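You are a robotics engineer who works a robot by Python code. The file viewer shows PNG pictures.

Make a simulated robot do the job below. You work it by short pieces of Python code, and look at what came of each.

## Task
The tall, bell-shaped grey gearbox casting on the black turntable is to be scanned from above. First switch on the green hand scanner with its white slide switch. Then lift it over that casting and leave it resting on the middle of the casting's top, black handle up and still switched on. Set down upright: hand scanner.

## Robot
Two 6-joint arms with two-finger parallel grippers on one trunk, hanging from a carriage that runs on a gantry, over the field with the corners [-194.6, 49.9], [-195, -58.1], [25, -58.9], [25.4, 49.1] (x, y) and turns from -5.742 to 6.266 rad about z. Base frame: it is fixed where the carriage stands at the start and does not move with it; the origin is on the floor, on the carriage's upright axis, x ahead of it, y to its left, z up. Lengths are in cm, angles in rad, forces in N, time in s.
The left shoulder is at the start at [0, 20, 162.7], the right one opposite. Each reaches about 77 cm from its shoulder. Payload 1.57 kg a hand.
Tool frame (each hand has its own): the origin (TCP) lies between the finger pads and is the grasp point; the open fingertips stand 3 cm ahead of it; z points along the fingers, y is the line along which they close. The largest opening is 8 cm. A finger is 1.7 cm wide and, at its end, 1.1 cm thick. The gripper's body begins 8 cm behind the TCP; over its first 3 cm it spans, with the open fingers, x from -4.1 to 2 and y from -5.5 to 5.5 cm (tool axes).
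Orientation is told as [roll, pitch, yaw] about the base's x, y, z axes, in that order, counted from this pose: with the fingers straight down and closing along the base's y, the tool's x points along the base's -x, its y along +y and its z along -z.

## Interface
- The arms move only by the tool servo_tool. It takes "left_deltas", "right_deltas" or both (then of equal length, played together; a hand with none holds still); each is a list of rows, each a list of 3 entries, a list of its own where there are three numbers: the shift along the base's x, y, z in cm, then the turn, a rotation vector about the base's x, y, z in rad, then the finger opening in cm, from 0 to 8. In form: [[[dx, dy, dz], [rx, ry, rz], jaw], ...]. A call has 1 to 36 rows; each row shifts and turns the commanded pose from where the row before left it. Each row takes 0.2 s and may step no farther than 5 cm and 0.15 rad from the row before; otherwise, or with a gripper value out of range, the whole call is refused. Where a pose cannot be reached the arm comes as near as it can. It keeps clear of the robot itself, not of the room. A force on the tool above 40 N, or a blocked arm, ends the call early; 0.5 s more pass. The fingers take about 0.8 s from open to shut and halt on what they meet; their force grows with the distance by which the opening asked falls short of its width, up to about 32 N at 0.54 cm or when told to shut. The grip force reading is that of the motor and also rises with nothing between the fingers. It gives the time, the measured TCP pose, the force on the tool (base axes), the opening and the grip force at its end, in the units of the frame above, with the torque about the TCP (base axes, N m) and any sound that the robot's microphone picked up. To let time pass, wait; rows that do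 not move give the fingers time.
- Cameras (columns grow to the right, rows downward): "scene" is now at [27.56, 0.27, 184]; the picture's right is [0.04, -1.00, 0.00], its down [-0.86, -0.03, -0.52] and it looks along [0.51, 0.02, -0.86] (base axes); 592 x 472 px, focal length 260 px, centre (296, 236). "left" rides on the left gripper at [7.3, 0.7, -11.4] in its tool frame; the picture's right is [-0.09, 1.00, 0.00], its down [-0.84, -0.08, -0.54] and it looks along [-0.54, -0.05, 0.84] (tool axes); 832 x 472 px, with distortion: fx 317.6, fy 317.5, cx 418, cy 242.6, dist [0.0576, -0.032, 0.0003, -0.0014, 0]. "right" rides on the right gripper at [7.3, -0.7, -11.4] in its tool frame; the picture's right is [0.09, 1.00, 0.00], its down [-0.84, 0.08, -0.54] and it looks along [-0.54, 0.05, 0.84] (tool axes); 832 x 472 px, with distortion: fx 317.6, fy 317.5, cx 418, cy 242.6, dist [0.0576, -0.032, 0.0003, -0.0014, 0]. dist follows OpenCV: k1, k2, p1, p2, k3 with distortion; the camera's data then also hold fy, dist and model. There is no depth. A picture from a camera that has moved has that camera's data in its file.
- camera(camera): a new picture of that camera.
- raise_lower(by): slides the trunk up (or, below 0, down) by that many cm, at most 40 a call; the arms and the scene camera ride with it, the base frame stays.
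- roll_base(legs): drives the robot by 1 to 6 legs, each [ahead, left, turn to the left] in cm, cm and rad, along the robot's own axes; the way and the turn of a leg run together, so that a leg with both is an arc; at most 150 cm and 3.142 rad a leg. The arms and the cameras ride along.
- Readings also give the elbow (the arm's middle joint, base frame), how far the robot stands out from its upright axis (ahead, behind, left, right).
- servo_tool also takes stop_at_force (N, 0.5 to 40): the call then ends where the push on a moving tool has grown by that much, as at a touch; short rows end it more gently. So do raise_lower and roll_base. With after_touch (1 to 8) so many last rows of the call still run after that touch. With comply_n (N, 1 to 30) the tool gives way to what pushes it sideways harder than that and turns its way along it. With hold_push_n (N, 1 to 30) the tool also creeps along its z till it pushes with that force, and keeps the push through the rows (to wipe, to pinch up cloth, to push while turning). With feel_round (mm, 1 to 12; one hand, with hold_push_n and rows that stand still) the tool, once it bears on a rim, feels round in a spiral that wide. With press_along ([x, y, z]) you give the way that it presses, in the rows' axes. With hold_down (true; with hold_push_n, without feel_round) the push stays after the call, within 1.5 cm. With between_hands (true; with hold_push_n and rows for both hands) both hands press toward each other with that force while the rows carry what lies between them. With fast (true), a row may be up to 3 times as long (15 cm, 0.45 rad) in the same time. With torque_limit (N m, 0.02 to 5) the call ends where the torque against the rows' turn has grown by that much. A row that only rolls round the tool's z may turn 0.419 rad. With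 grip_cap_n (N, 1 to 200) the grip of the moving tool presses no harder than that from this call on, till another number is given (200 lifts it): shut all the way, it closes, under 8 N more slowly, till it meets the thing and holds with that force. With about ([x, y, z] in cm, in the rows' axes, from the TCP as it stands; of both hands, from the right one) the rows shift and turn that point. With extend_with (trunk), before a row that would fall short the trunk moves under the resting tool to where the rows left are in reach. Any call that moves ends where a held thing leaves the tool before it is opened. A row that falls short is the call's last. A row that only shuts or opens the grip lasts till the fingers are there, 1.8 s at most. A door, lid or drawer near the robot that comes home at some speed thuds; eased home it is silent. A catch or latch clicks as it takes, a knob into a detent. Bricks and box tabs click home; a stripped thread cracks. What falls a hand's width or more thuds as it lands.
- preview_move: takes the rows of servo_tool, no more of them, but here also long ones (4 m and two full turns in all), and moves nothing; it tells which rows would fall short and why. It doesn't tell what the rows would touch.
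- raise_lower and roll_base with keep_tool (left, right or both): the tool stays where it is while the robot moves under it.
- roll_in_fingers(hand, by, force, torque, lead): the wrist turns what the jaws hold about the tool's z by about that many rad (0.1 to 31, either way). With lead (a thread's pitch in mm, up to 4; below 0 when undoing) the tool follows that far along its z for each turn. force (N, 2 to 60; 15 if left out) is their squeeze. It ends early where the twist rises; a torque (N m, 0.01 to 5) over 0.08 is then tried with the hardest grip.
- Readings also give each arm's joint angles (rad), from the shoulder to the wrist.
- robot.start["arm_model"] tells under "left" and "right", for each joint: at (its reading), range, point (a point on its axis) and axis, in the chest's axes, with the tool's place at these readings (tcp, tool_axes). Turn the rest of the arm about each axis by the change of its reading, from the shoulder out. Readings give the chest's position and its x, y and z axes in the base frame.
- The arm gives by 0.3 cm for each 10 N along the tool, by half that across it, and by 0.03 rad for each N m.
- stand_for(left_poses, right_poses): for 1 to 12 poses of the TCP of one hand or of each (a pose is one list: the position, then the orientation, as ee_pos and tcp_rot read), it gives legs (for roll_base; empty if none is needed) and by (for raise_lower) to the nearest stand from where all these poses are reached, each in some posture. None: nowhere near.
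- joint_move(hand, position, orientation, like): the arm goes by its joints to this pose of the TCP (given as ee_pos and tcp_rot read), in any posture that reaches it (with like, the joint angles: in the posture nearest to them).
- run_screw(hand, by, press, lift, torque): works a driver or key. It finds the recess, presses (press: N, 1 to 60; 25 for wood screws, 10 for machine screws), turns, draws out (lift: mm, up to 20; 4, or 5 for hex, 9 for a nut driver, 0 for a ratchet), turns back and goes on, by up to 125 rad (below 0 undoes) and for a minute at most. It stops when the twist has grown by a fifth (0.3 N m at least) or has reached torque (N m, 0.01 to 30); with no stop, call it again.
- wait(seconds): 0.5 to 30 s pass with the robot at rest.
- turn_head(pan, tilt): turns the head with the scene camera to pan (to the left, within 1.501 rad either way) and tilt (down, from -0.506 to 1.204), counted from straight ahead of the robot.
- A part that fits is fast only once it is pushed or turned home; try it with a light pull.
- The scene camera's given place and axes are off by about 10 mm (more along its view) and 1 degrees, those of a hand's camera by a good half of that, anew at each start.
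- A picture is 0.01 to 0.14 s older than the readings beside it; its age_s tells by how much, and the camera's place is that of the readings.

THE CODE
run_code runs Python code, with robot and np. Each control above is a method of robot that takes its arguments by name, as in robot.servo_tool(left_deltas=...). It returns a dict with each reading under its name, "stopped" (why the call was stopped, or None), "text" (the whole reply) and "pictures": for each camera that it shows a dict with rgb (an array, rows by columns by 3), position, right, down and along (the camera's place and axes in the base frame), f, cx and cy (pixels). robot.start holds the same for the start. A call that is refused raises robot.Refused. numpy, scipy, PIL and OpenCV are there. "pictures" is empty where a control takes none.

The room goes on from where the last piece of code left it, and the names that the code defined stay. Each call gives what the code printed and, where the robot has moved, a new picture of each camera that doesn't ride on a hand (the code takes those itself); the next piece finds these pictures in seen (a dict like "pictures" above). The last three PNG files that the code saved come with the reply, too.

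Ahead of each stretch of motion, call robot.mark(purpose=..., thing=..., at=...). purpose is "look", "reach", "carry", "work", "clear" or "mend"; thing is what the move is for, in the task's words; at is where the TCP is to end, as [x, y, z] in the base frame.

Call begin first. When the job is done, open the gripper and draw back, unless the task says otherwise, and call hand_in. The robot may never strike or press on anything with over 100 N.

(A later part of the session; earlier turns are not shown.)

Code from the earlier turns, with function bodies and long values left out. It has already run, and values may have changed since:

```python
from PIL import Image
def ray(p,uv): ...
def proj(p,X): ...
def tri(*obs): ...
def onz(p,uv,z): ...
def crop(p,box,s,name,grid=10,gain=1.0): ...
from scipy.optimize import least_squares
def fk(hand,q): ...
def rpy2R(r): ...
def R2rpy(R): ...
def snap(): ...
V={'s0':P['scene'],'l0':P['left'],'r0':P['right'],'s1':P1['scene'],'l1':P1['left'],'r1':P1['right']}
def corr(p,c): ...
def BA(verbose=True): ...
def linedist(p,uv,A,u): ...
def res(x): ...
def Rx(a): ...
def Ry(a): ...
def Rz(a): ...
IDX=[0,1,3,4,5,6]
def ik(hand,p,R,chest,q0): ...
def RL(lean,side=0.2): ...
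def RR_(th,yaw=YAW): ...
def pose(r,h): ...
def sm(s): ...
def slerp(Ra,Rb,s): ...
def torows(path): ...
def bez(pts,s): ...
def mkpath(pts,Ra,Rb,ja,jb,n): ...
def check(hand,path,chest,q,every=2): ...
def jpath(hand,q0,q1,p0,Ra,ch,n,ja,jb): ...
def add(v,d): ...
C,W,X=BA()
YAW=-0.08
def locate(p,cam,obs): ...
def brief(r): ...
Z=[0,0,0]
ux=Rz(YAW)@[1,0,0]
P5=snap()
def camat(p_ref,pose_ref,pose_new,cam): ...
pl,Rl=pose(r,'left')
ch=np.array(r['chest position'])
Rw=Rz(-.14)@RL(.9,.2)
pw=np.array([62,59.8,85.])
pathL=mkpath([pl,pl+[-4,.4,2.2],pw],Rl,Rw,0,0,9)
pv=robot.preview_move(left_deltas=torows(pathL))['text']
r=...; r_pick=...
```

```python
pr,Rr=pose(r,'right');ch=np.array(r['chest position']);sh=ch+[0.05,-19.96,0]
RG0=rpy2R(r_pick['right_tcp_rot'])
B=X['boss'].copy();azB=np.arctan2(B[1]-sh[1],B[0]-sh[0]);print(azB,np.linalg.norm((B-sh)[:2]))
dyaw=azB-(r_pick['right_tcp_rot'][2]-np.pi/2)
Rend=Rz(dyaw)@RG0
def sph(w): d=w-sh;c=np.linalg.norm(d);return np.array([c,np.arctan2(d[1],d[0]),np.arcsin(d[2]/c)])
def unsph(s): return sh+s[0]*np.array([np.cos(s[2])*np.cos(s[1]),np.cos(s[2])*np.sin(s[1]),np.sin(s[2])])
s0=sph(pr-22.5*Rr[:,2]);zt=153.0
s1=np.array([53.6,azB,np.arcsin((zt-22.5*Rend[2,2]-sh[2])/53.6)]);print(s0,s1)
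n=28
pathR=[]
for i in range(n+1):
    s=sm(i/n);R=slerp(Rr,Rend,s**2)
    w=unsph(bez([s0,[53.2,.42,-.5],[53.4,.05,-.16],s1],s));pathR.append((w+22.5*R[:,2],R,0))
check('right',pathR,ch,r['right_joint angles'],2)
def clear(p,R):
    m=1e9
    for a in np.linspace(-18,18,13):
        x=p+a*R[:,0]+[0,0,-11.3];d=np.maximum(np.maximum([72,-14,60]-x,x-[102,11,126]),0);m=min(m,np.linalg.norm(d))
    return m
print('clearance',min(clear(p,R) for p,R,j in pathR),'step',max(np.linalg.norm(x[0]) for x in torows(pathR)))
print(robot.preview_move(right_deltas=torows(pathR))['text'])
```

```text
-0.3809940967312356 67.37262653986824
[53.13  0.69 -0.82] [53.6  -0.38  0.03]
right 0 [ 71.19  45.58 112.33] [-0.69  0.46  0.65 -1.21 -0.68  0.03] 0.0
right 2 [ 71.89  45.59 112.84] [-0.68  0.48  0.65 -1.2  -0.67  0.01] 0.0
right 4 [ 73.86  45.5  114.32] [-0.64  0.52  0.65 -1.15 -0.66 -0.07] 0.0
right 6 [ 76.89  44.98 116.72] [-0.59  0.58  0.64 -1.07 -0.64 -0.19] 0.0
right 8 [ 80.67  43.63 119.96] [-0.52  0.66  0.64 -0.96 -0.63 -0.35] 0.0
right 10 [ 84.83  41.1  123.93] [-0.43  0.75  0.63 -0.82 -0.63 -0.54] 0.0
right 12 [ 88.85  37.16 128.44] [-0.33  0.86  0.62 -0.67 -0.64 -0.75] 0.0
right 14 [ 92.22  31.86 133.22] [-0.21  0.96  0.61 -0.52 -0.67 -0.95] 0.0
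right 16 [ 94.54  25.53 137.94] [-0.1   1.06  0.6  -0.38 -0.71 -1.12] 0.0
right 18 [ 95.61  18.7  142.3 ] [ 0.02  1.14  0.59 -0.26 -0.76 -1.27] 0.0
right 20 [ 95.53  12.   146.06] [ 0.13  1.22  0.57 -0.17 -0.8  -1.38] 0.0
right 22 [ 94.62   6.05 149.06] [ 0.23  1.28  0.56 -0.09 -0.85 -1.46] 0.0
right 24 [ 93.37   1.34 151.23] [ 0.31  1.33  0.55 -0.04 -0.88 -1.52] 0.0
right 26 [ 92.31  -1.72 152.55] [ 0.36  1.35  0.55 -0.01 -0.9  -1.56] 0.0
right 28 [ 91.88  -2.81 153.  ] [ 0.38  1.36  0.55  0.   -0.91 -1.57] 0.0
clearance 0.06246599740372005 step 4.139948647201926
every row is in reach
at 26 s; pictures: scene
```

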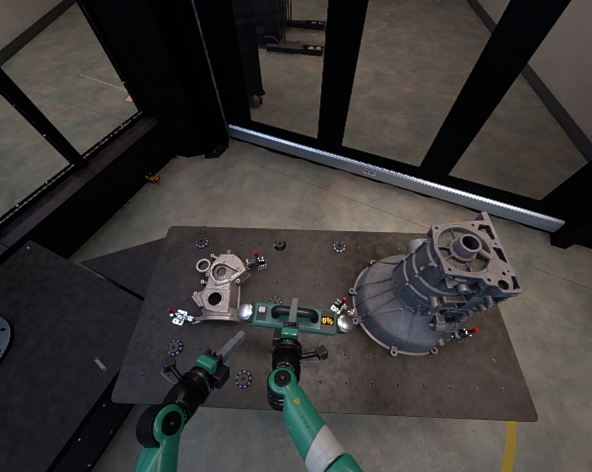

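```python
n=30;pathR=[]
for i in range(n+1):
    s=sm(i/n);R=slerp(Rr,Rend,s**1.3)
    w=unsph(bez([s0,[52.3,.56,-.42],[52.8,.25,-.02],s1],s));pathR.append((w+22.5*R[:,2],R,0))
check('right',pathR,ch,r['right_joint angles'],3)
cl=min(clear(p,R) for p,R,j in pathR);print('clearance',cl,'step',max(np.linalg.norm(x[0]) for x in torows(pathR)))
pv=robot.preview_move(right_deltas=torows(pathR))['text'];print(pv)
if pv.startswith('every') and cl>4:
    robot.mark(purpose="carry",thing="green hand scanner",at=pathR[-1][0].round(1).tolist())
    r=robot.servo_tool(right_deltas=torows(pathR));print(r['text'])
    P8=snap()
    Image.fromarray(P8['left']['rgb']).save('l.png');Image.fromarray(P8['right']['rgb']).save('r.png')
```

```text
right 0 [ 71.19  45.58 112.33] [-0.69  0.46  0.65 -1.21 -0.68  0.03] 0.0
right 3 [ 72.42  45.99 113.62] [-0.68  0.49  0.66 -1.17 -0.69 -0.03] 0.0
right 6 [ 75.76  46.61 117.3 ] [-0.64  0.57  0.69 -1.05 -0.71 -0.19] 0.0
right 9 [ 80.57  46.2  123.02] [-0.58  0.69  0.71 -0.9  -0.76 -0.4 ] 0.0
right 12 [ 86.02  43.41 130.14] [-0.48  0.84  0.72 -0.75 -0.82 -0.63] 0.0
right 15 [ 91.05  37.41 137.57] [-0.34  0.99  0.71 -0.6  -0.88 -0.84] 0.0
right 18 [ 94.52  28.39 144.09] [-0.17  1.13  0.69 -0.45 -0.91 -1.04] 0.0
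right 21 [ 95.71  17.72 148.83] [ 0.02  1.24  0.65 -0.3  -0.93 -1.23] 0.0
right 24 [ 94.76   7.51 151.56] [ 0.19  1.31  0.6  -0.15 -0.92 -1.4 ] 0.0
right 27 [ 92.87   0.03 152.73] [ 0.33  1.35  0.56 -0.04 -0.91 -1.52] 0.0
right 30 [ 91.88  -2.81 153.  ] [ 0.38  1.36  0.55  0.   -0.91 -1.57] 0.0
clearance 5.74282835694577 step 3.964474326322861
every row is in reach
time: 33.5
left_ee_pos: [62.11, 59.92, 116.45]
left_tcp_rot: [0.909, -0.124, -1.943]
left_contact_force: [-0.4, -0.2, 0.0]
left_torque: [-0.05, -0.02, 0.01]
left_opening: 0.02
left_finger_force: 25.1
left_joint angles: [0.176, -0.166, 0.0, 1.756, 0.651, -0.899, -2.283]
left_elbow: [23.12, 63.72, 132.82]
right_ee_pos: [92.06, -2.76, 153.08]
right_tcp_rot: [-0.997, -0.006, 1.189]
right_contact_force: [1.0, 0.4, -8.3]
right_torque: [0.0, 0.0, -0.01]
right_opening: 2.68
right_finger_force: 31.6
right_joint angles: [0.379, 1.382, 0.0, 0.511, 0.005, -0.895, -1.569]
right_elbow: [52.74, 13.2, 160.97]
right joints allow a turn about the tool's z of: [4.538, -1.396]
trunk travel left (down, up): [-63.4, 0.2]
robot x, y, heading: [24.7, 44.31, 0.001]
stands out: [71.4, 9.4, 29.7, 51.6]
chest position: [24.47, 44.11, 163.48]
chest axes: [[1.0, -0.0026, -0.0006], [0.0026, 1.0, 0.0004], [0.0006, -0.0004, 1.0]]
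head pan, tilt: [0.037, 1.03]
at 34 s; pictures: scene, l.png, r.png
```

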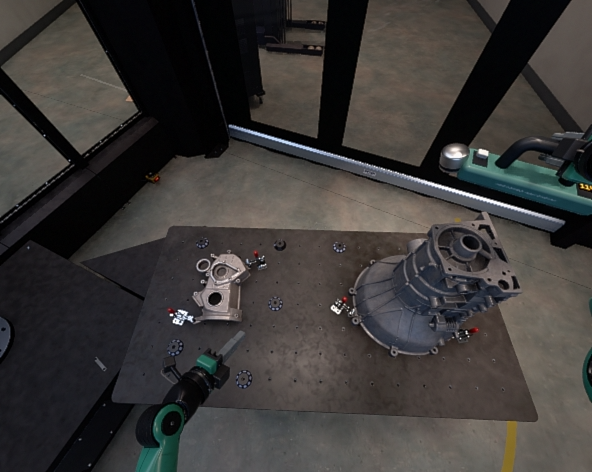

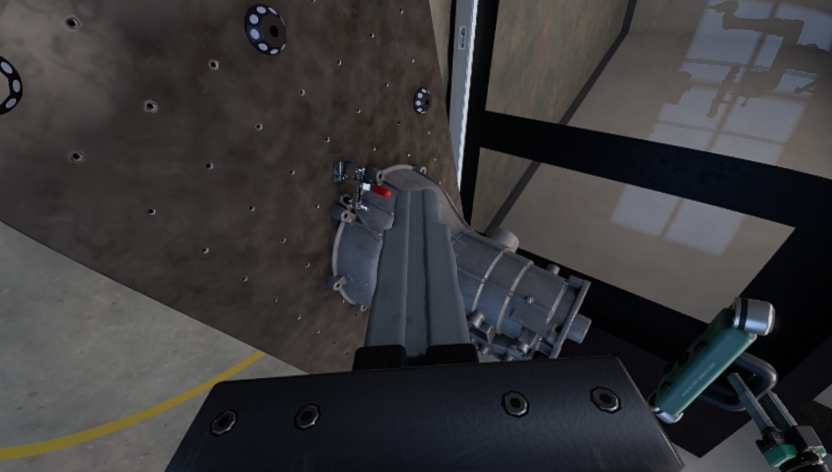

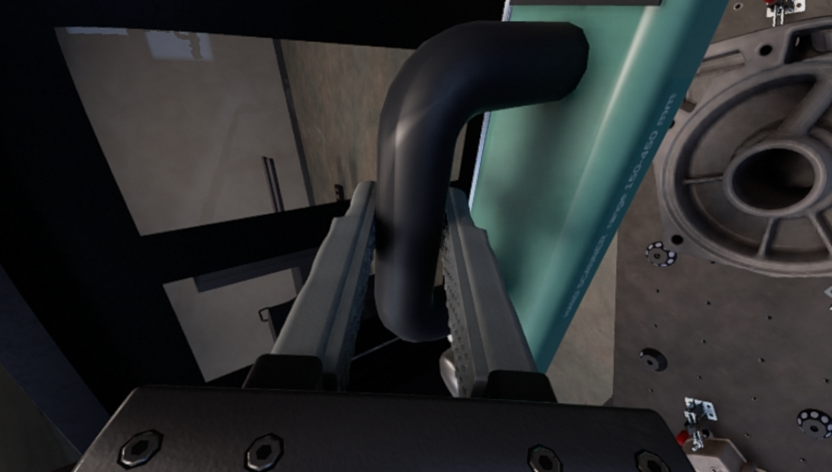

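```python
def disp(p): return Image.fromarray(p['rgb']).crop((562,172,592,200)).resize((300,280),Image.BICUBIC)
ims=[disp(P8['scene']),disp(seen['scene'])]
for k in range(2):
    r=robot.wait(seconds=2);brief(r)
    ims.append(disp(robot.camera(camera='scene')['pictures']['scene']))
Image.fromarray(np.hstack([np.array(i) for i in ims])).save('a.png')
crop(P8['right'],(640,20,832,290),4,'r.png',10,1.4)
crop(P8['left'],(530,260,800,440),4.5,'l.png',10,1.6)
```

```text
stopped None []
left [62.11, 59.93, 116.45] [0.909, -0.124, -1.943] F [-0.4, 0.2, -0.1] T [0.02, 0.01, 0.01] open 0.02 25.5
right [92.06, -2.76, 153.08] [-0.997, -0.006, 1.189] F [-0.4, -0.5, -6.9] T [0.05, 0.01, -0.01] open 2.68 31.4
stopped None []
left [62.11, 59.93, 116.45] [0.909, -0.124, -1.943] F [-1.0, -0.1, -0.1] T [-0.01, 0.01, 0.02] open 0.02 24.8
right [92.06, -2.76, 153.08] [-0.997, -0.006, 1.189] F [0.3, 0.3, -8.1] T [0.01, -0.03, 0.01] open 2.68 31.4
at 38 s; pictures: scene, a.png, r.png, l.png
```

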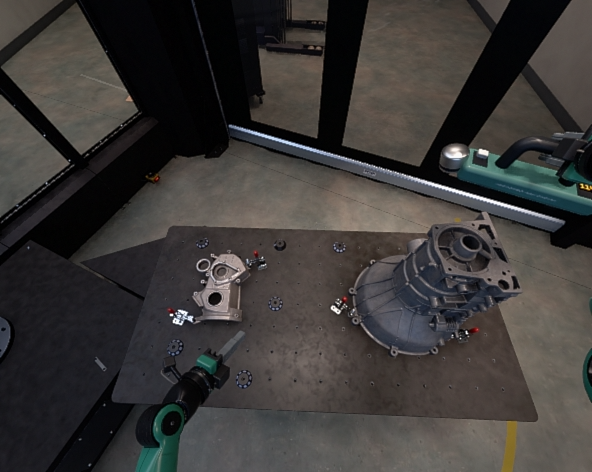

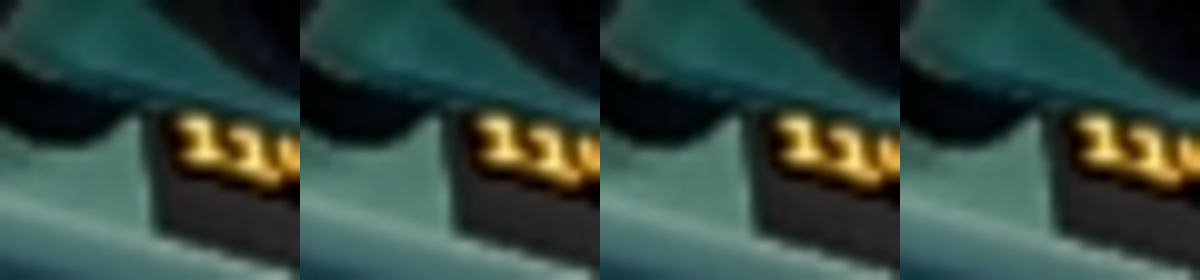

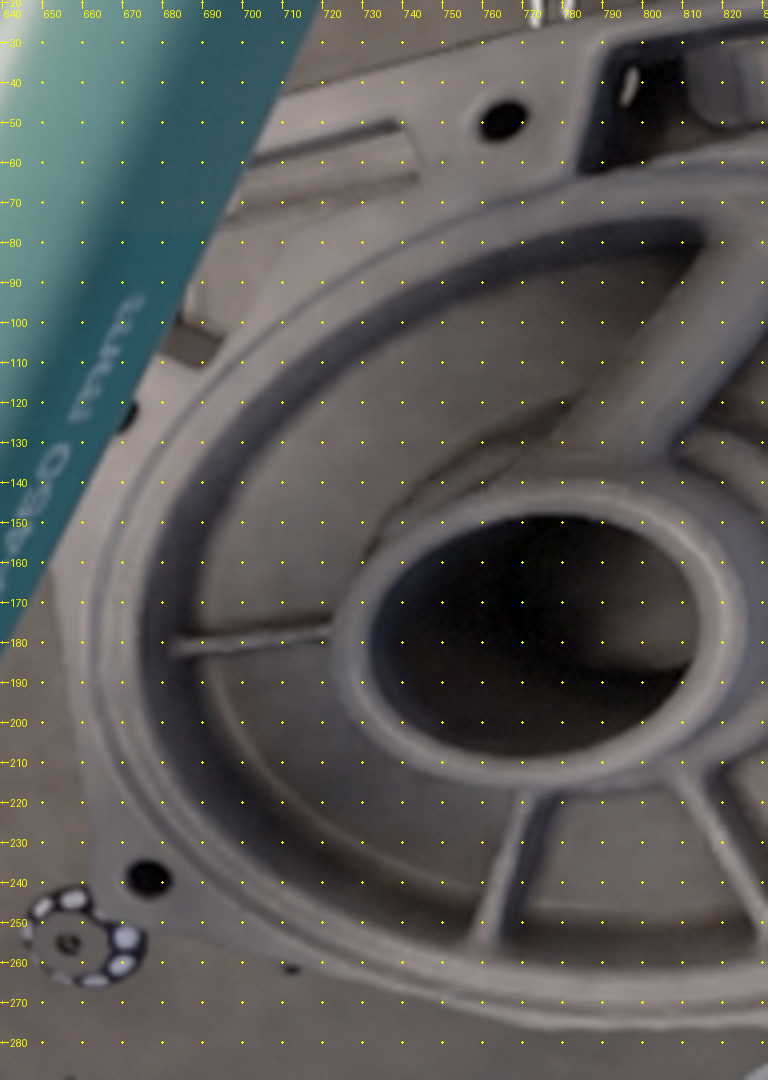

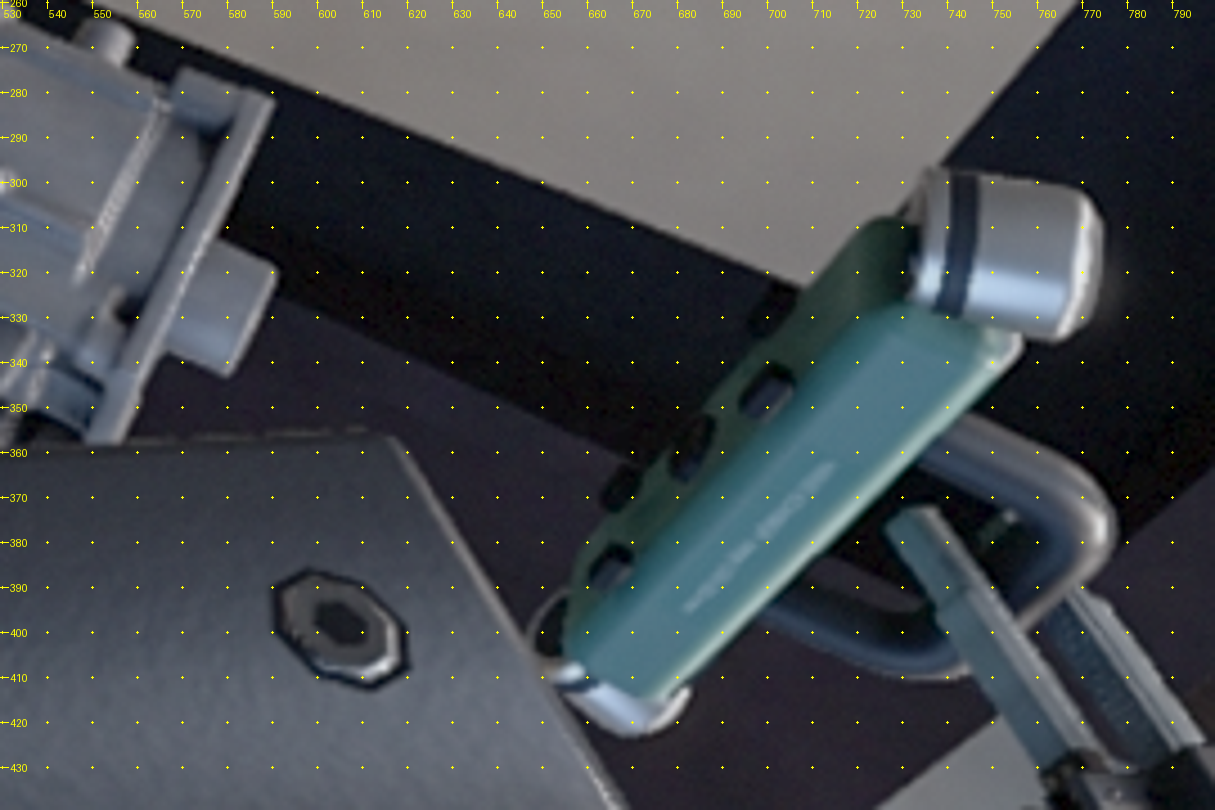

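```python
V['l8']=P8['left'];V['r8']=P8['right']
w=corr(V['r8'],C[2])
rim=[(731.5,182),(814.3,174),(776,147.6),(768,209),(742,160),(803,155.5),(803,197),(741,201.5)]
pts=np.array([onz(w,uv,125.95) for uv in rim]);g=least_squares(lambda c:np.linalg.norm(pts[:,:2]-c[:2],axis=1)-c[2],[87,-1,2]);print(g.x,g.fun)
bc=proj(w,[g.x[0],g.x[1],125.95]);print(bc)
add('r8',{'boss':tuple(bc),'h_fl':(676.7,239.1),'h_r':(765.2,49.5)})
add('l8',{'boss':(585.9,331.3),'dome2':(273.5,30.7),'t1':(150.5,106.3),'t2':(209.3,166),'t3':(76.7,156.3),'t4':(151,211.8),'t5':(72.5,22.8)})
C,W,X=BA()
pr,Rr=pose(r,'right')
crop(P8['left'],(640,290,780,430),8,'l.png',10,2.4)
ex=Rz(azB)@[1,0,0];ey=Rz(azB)@[0,1,0]
for uv in [(698.8,327.5),(697.5,346),(665.5,367),(663.5,385),(681.5,358)]:
    p=onz(W['l8'],uv,pr[2]-11.25)-pr;print(uv,round(p@ex,2),round(p@ey,2))
```

```text
[87.42 -1.    2.15] [-0.04  0.02 -0.   -0.01  0.01 -0.   -0.02  0.05]
[770.57 179.05]
[[ 0.43 -0.62 -1.29 -0.01 -0.    0.  ]
 [-0.07  0.26 -0.68 -0.01  0.    0.01]
 [ 0.35  0.33  0.78 -0.    0.    0.  ]] 27.18460866177931
slider [71.27 55.71 75.92] [0.1  0.06 0.14] {'s0': 0.1, 'l0': 0.1, 's1': 0.2, 'l1': 0.3, 'r1': 0.2, 'l2': 0.2, 'r2': 0.1, 'l3': 0.2, 'r3': 0.1}
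pl_nr [69.87 54.32 74.93] [0.1  0.06 0.14] {'l1': 0.3, 'r1': 0.1, 's1': 0.4, 'l2': 0.2, 'r2': 0.2, 'l3': 0.3, 'r3': 0.0}
pl_nl [70.09 57.3  74.94] [0.1  0.06 0.14] {'l1': 0.2, 'r1': 0.1, 's1': 0.2, 'l2': 0.3, 'r2': 0.3, 'l3': 0.2, 'r3': 0.1}
pl_fr [74.18 54.01 74.96] [0.11 0.07 0.14] {'l1': 0.1, 'r1': 0.1, 's1': 0.4, 'l2': 0.2, 'l3': 0.1}
pl_fl [74.48 56.96 74.93] [0.1  0.06 0.14] {'l1': 0.1, 'r1': 0.3, 's1': 0.2, 'l2': 0.2, 'r2': 0.2, 'l3': 0.4, 'r3': 0.1}
dome1 [55.08 65.01 72.08] [0.09 0.08 0.17] {'s1': 0.6, 'l1': 0.2, 'r1': 0.4, 'r0': 0.3, 's0': 0.7, 'r2': 0.1}
dome2 [85.1  54.96 71.98] [0.13 0.07 0.17] {'s1': 0.5, 'l1': 0.3, 'r1': 0.1, 's0': 0.3, 'l2': 0.1, 'r2': 0.2, 'l8': 0.1}
boss [ 87.37  -0.96 125.91] [0.13 0.11 0.18] {'s0': 0.1, 's1': 0.3, 'r8': 0.0, 'l8': 0.2}
h_fl [ 93.66   5.12 122.85] [0.14 0.12 0.2 ] {'s0': 0.0, 's1': 0.2, 's3': 0.0, 'r8': 0.0}
h_fr [ 95.03  -5.65 122.88] [0.21 0.18 0.26] {'s0': 0.1, 's1': 0.1, 's3': 0.0}
h_nl [ 80.71   4.84 122.92] [0.18 0.15 0.24] {'s0': 0.1, 's1': 0.1, 's3': 0.0}
h_nr [ 78.13  -4.52 122.9 ] [0.2  0.18 0.29] {'s0': 0.0, 's1': 0.0}
h_nr2 [ 80.02  -8.88 122.98] [0.21 0.19 0.29] {'s0': 0.0, 's1': 0.0}
h_r [ 89.06 -10.02 122.82] [0.15 0.12 0.26] {'s0': 0.1, 's1': 0.1, 'r8': 0.0}
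t1 [65.37 54.99 69.94] [0.09 0.06 0.15] {'s1': 0.2, 'r1': 0.4, 's0': 0.4, 'l0': 0.1, 'r0': 0.3, 'l1': 0.2, 'l2': 0.4, 'r2': 0.2, 'l3': 0.5, 'l8': 0.4}
t2 [65.35 45.   69.94] [0.1  0.06 0.16] {'s1': 0.3, 'r1': 0.1, 's0': 0.4, 'l0': 0.2, 'l1': 0.1, 'r2': 0.2, 'r3': 0.1, 'l8': 0.4}
t3 [55.37 55.01 69.91] [0.09 0.07 0.15] {'l1': 0.3, 'r1': 0.2, 'r0': 0.1, 'r3': 0.1, 'l8': 0.3}
t4 [55.33 45.05 69.9 ] [0.09 0.07 0.15] {'l1': 0.3, 'r1': 0.3, 'r0': 0.3, 'l8': 0.4}
t5 [65.4  64.98 69.97] [0.11 0.07 0.16] {'l1': 0.3, 'r0': 0.3, 'l0': 0.2, 'l8': 0.4}
(698.8, 327.5) 2.16 6.6
(697.5, 346) -2.99 6.7
(665.5, 367) 2.34 -6.63
(663.5, 385) -3.02 -6.13
(681.5, 358) -1.03 0.72
at 38 s; pictures: l.png
```

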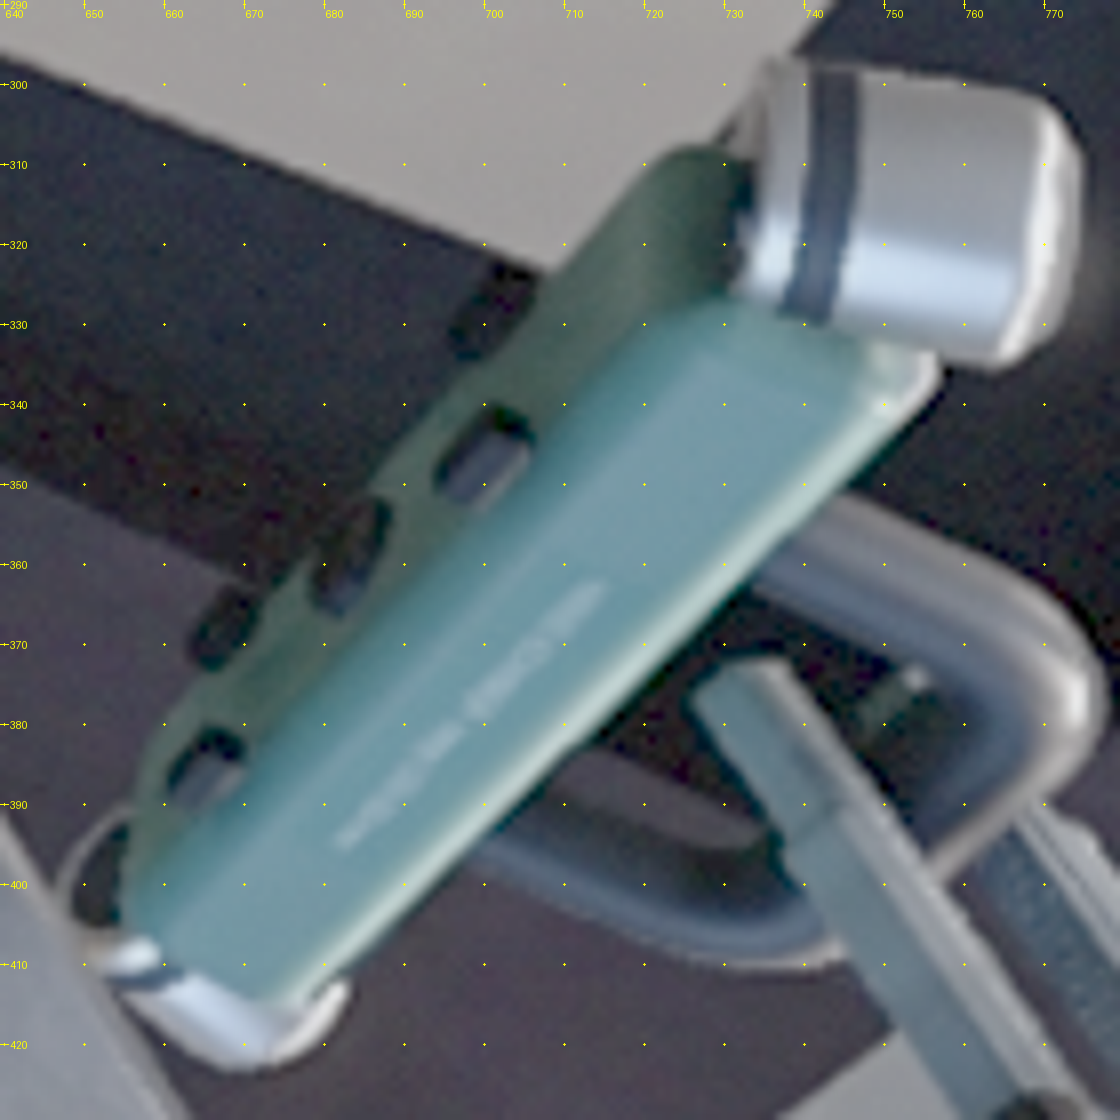

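```python
B=X['boss'].copy();ch=np.array(r['chest position'])
Rend=RR_(1.0,azB)
tgt=np.array([B[0],B[1],138.6])
pathR=mkpath([pr,[90.9,-2.35,147],[88.4,-1.35,141.5],tgt],Rr,Rend,0,0,13)
check('right',pathR,ch,r['right_joint angles'],2)
pv=robot.preview_move(right_deltas=torows(pathR))['text'];print(pv)
if pv.startswith('every'):
    robot.mark(purpose="carry",thing="green hand scanner onto the middle of the casting's top",at=[87.4,-1.0,136.4])
    r=robot.servo_tool(right_deltas=torows(pathR));brief(r)
    P9=snap()
    crop(P9['left'],(540,260,720,420),6,'l.png',10,1.9);Image.fromarray(P9['right']['rgb']).save('r.png')
    crop(P9['scene'],(400,170,592,310),6,'a.png',10,1.2)
```

```text
right 0 [ 92.06  -2.76 153.08] [ 0.38  1.4   0.48  0.   -0.88 -1.57] 0.0
right 2 [ 91.82  -2.67 151.93] [ 0.38  1.34  0.56  0.   -0.9  -1.57] 0.0
right 4 [ 91.1   -2.41 149.07] [ 0.38  1.22  0.7   0.   -0.93 -1.57] 0.0
right 6 [ 89.98  -1.97 145.53] [ 0.38  1.09  0.84  0.   -0.93 -1.57] 0.0
right 8 [ 88.77  -1.5  142.25] [ 0.38  0.98  0.94 -0.   -0.92 -1.57] 0.0
right 10 [ 87.86  -1.15 139.91] [ 0.38  0.91  0.99 -0.   -0.9  -1.57] 0.0
right 12 [ 87.42  -0.98 138.75] [ 0.38  0.88  1.01 -0.   -0.89 -1.57] 0.0
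right 13 [ 87.37  -0.96 138.6 ] [ 0.38  0.88  1.01 -0.   -0.89 -1.57] 0.0
every row is in reach
stopped None []
left [62.11, 59.93, 116.45] [0.909, -0.124, -1.943] F [-0.5, -0.4, -0.7] T [0.04, 0.03, -0.03] open 0.02 25.3
right [87.44, -0.94, 138.58] [-0.999, 0.0, 1.191] F [0.1, 1.1, -8.4] T [0.01, -0.02, -0.02] open 2.68 31.4
at 41 s; pictures: scene, l.png, r.png, a.png
```

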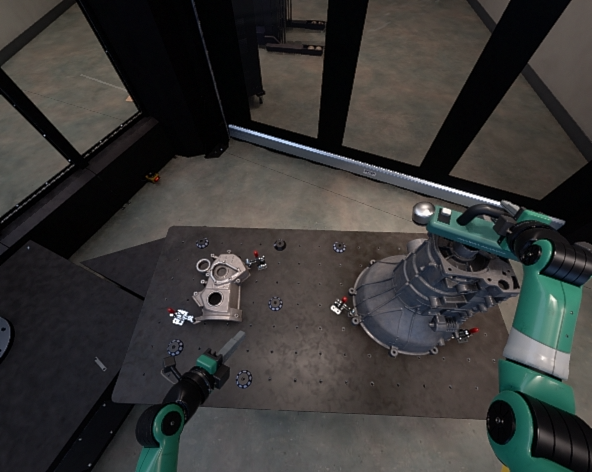

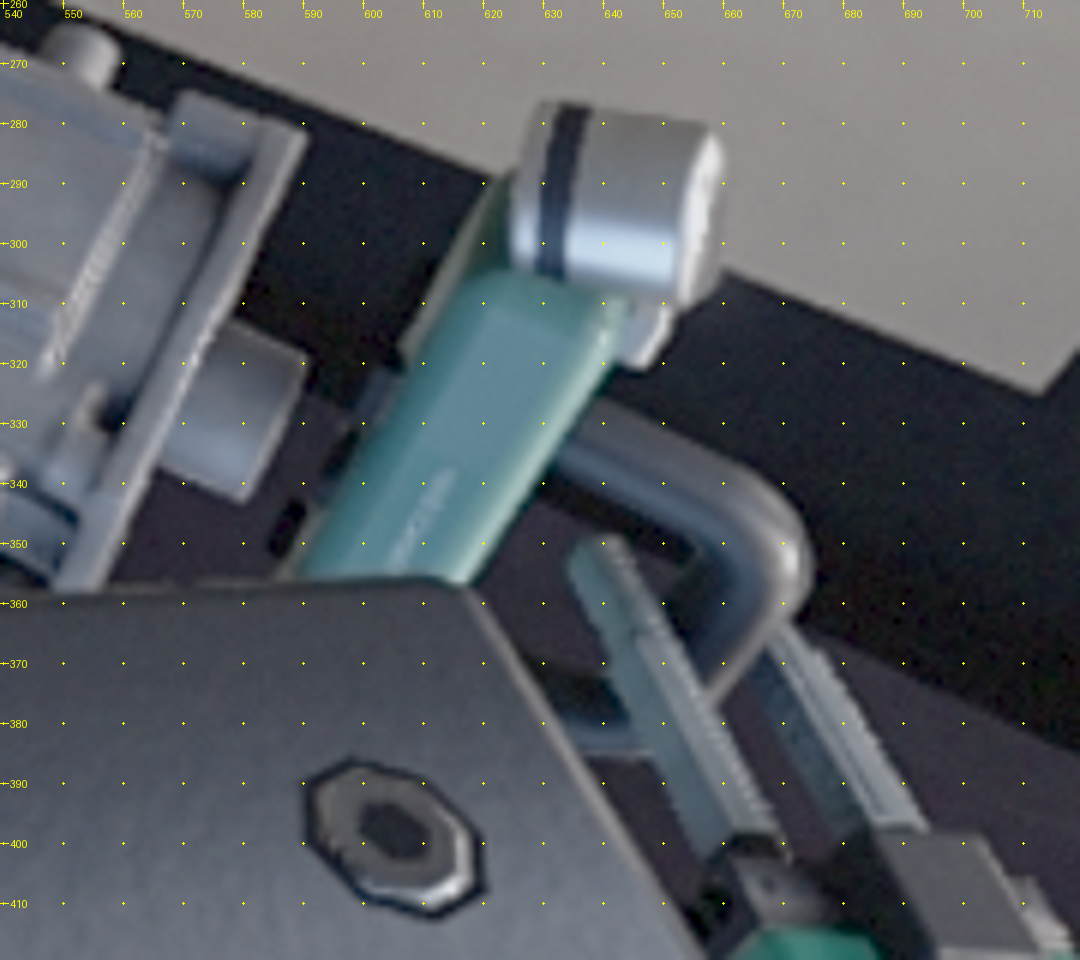

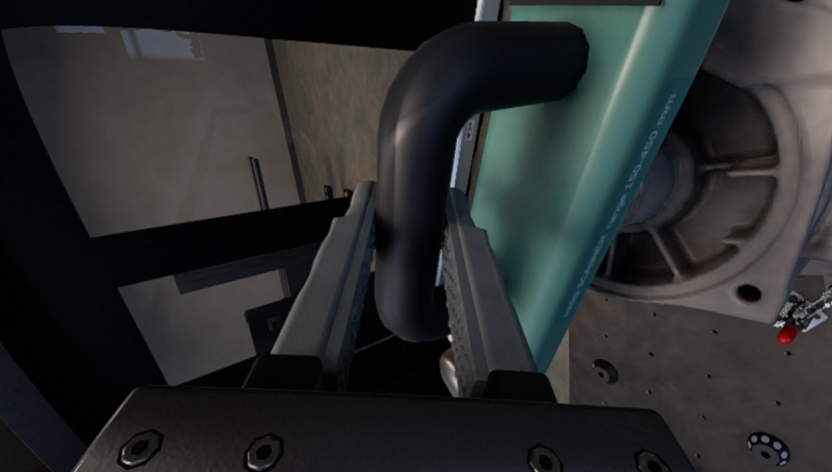

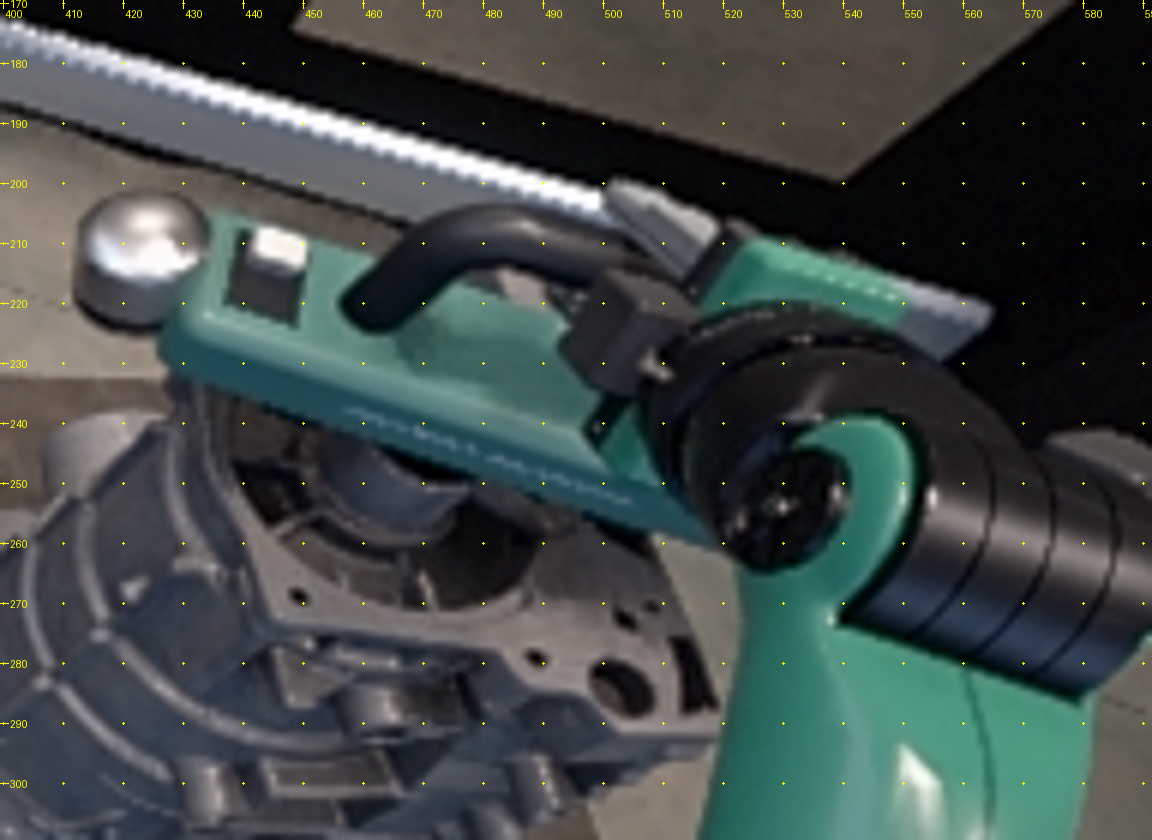

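```python
pr,Rr=pose(r,'right')
w=corr(P9['right'],C[2]);print('h_nl',proj(w,X['h_nl']),onz(w,(749,293.3),X['h_nl'][2]),X['h_nl'])
w=corr(P9['left'],C[1]);print('boss',proj(w,B),'under',proj(w,pr-[0,0,10.7]),'tcp',proj(w,pr))
d,ws,fun=locate(P9['scene'],0,{'h_nl':(449.2,268.8),'h_nr':(488.9,279.1),'h_nr2':(503.6,272.7)});print(d,fun)
p0,R00=pose(r_pick,'right')
for k in ('pl_nr','pl_nl','pl_fl'): print(k,proj(ws,pr+Rr@R00.T@(X[k]-p0)))
```

```text
h_nl [748.97 296.19] [ 80.73   4.68 122.92] [ 80.71   4.84 122.92]
boss [585.64 331.47] under [596.  336.1] tcp [656.95 365.6 ]
[-0.01 -0.01 -0.02] [ 0.39 -0.13 -0.19  0.17 -0.17  0.01 -0.06 -0.04 -0.12]
pl_nr [447.72 223.89]
pl_nl [435.26 219.99]
pl_fl [437.75 207.03]
at 41 s; pictures: none, as the robot has not moved
```

```python
rows=[[[-.03,-.05,-.3],Z,0],[[-.03,-.05,-.4],Z,0],[[0,0,-.3],Z,0],[[0,0,-.15],Z,0]]+[[[0,0,-.08],Z,0]]*20
r=robot.servo_tool(right_deltas=rows,stop_at_force=5);brief(r)
r=robot.wait(seconds=.5);print(r['text'])
P10=snap()
crop(P10['left'],(540,260,720,420),6,'l.png',10,1.9);Image.fromarray(P10['right']['rgb']).save('r.png')
```

```text
stopped stopped in row 22 (right hand): the force on the tool changed by as much as was asked; the commanded pose now lies on the row's line, as far along as the tool got []
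left [62.19, 59.91, 116.38] [0.911, -0.124, -1.942] F [-0.4, 0.8, -0.4] T [-0.03, 0.03, 0.01] open 0.02 24.9
right [87.33, -1.03, 136.58] [-1.001, 0.0, 1.188] F [1.5, -1.2, -5.8] T [0.02, -0.08, 0.01] open 2.68 30.7
time: 46.0
left_ee_pos: [62.18, 59.92, 116.39]
left_tcp_rot: [0.909, -0.123, -1.942]
left_contact_force: [0.8, -0.6, 0.2]
left_mean force: [-0.14, 0.01, 0.23]
left_torque: [-0.02, 0.0, -0.03]
left_opening: 0.02
left_finger_force: 25.3
left_joint angles: [0.173, -0.164, 0.0, 1.754, 0.649, -0.897, -2.281]
left_elbow: [22.87, 63.96, 133.06]
right_ee_pos: [87.32, -1.02, 136.58]
right_tcp_rot: [-1.002, -0.001, 1.19]
right_contact_force: [0.7, -0.9, -6.2]
right_mean force: [0.28, -0.19, -6.17]
right_torque: [0.04, -0.08, -0.01]
right_opening: 2.68
right_finger_force: 31.3
right_joint angles: [0.38, 0.853, 0.0, 0.963, 0.003, -0.815, -1.574]
right_elbow: [47.98, 14.94, 146.15]
trunk travel left (down, up): [-63.4, 0.2]
robot x, y, heading: [24.69, 44.31, 0.001]
stands out: [66.6, 9.4, 29.6, 49.9]
chest position: [24.48, 44.1, 163.48]
chest axes: [[1.0, -0.0026, -0.0004], [0.0026, 1.0, 0.0003], [0.0004, -0.0003, 1.0]]
head pan, tilt: [0.037, 1.03]
at 46 s; pictures: scene, l.png, r.png
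```

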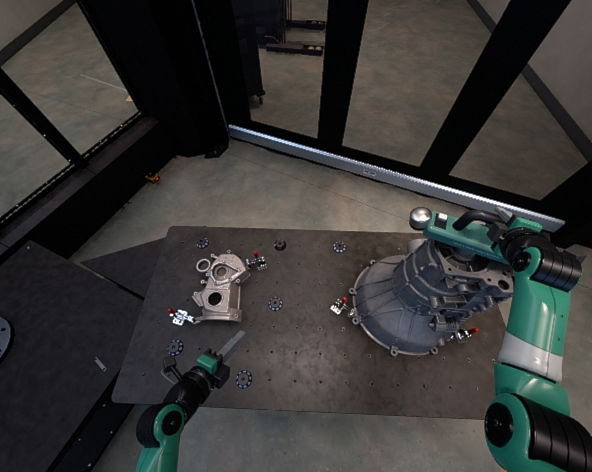

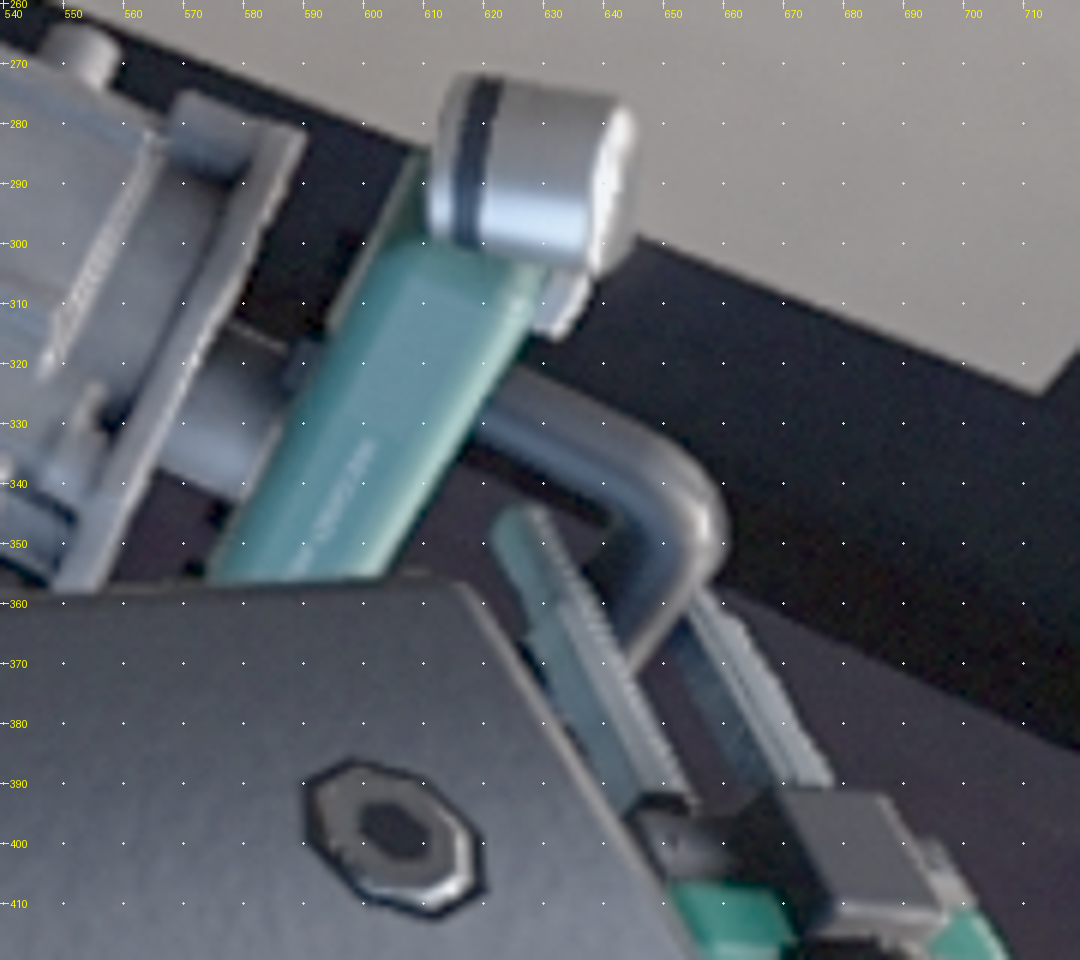

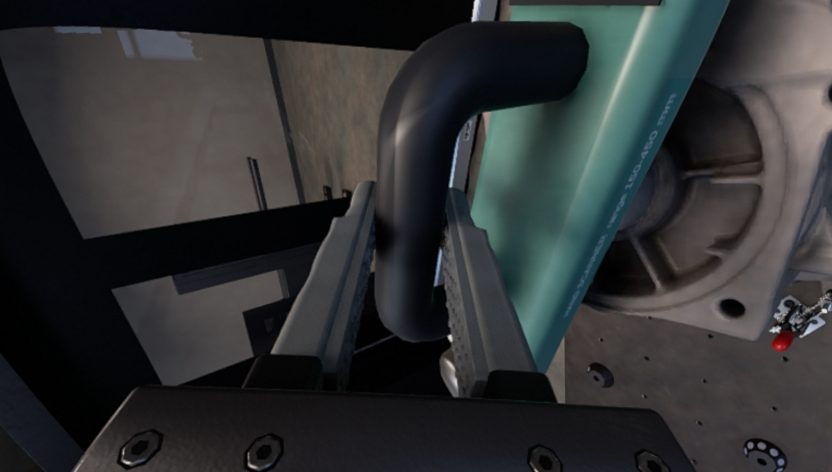

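```python
r=robot.servo_tool(right_deltas=[[[0,0,-.06],Z,0],[[0,0,-.06],Z,0],[Z,Z,0],[Z,Z,0],[Z,Z,0]]);brief(r);print(r.get('right_mean force'))
Fm=r.get('right_mean force',r['right_contact_force'])
if -3.5<Fm[2]<5:
    robot.mark(purpose="clear",thing="green hand scanner",at=r['right_ee_pos'])
    r=robot.servo_tool(right_deltas=[[Z,Z,2.5],[Z,Z,2.85],[Z,Z,3.2],[Z,Z,3.7],[Z,Z,4.4]]);brief(r)
P11=snap()
crop(P11['left'],(540,260,720,420),6,'l.png',10,1.9);Image.fromarray(P11['right']['rgb']).save('r.png')
```

```text
stopped None []
left [62.19, 59.9, 116.39] [0.91, -0.126, -1.943] F [-0.1, -0.7, 0.2] T [-0.02, -0.02, -0.01] open 0.02 24.9
right [87.32, -1.02, 136.58] [-1.002, -0.001, 1.19] F [0.2, -0.6, -4.7] T [0.06, -0.01, -0.02] open 2.68 31.4
[0.12, -0.65, -4.59]
at 47 s; pictures: scene, l.png, r.png
```

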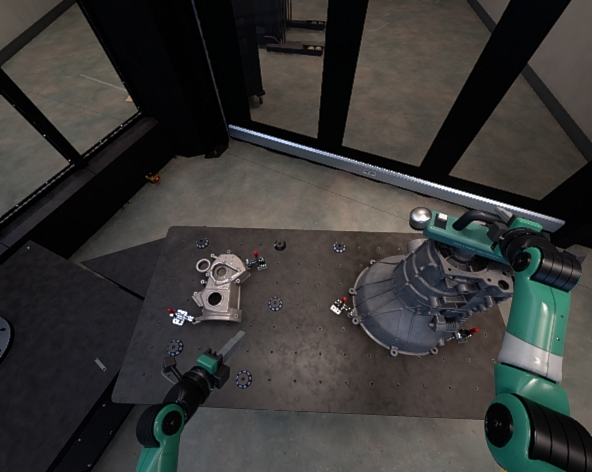

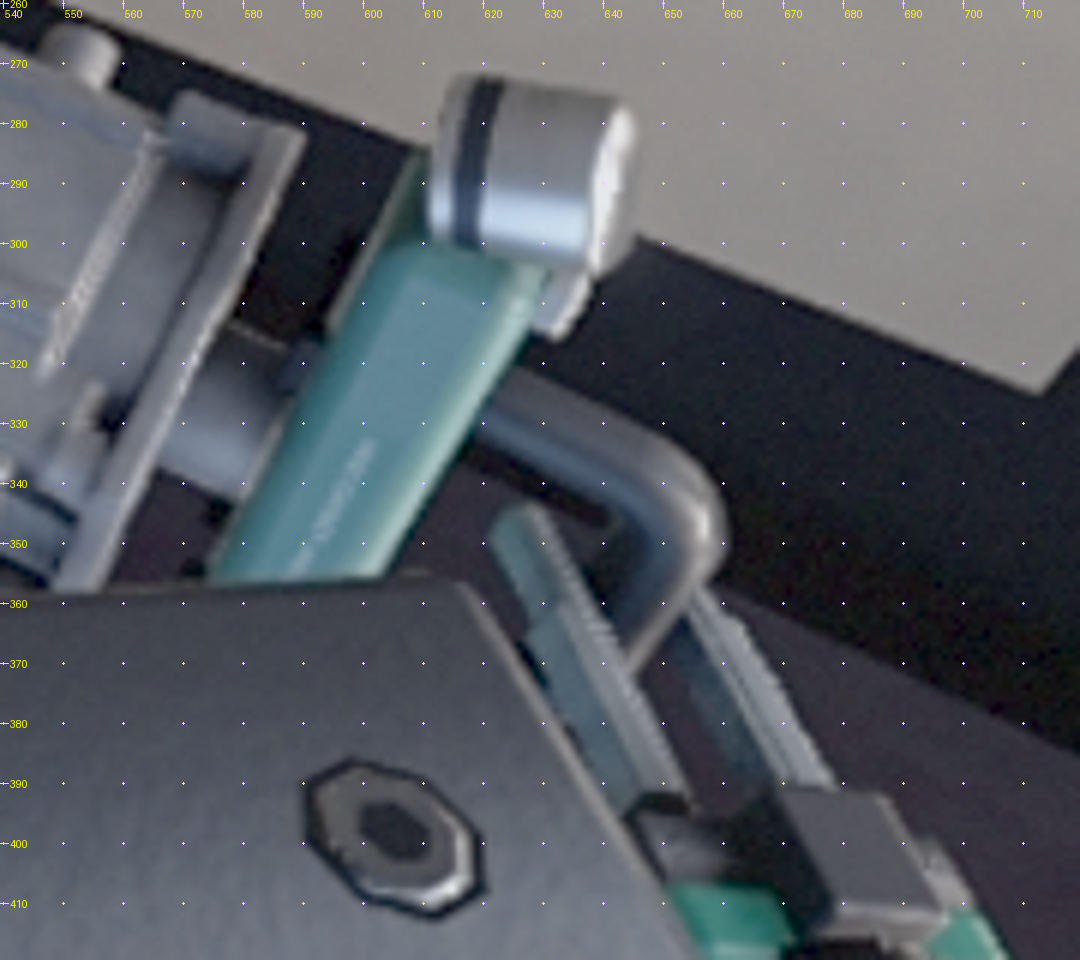

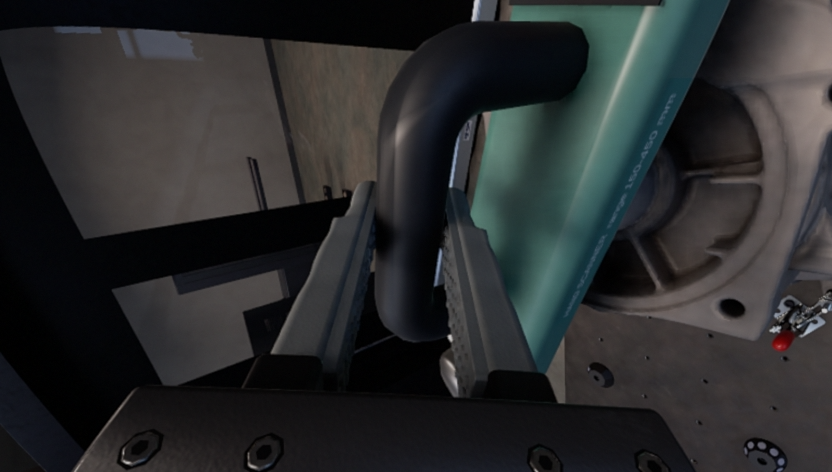

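```python
robot.mark(purpose="clear",thing="green hand scanner",at=r['right_ee_pos'])
r=robot.servo_tool(right_deltas=[[[0,0,-.07],Z,0],[[0,0,-.06],Z,0],[Z,Z,2.5],[Z,Z,2.85],[Z,Z,3.2],[Z,Z,3.7],[Z,Z,4.4]]);brief(r)
P12=snap()
crop(P12['left'],(540,260,720,420),6,'l.png',10,1.9);Image.fromarray(P12['right']['rgb']).save('r.png')
```

```text
stopped None []
left [62.22, 59.89, 116.39] [0.91, -0.126, -1.943] F [-0.1, 0.1, -0.5] T [0.03, -0.01, 0.0] open 0.02 25.0
right [87.27, -1.08, 136.02] [-1.002, -0.005, 1.188] F [-0.7, 0.1, 0.6] T [-0.02, 0.02, 0.0] open 4.39 0.1
at 50 s; pictures: scene, l.png, r.png
```

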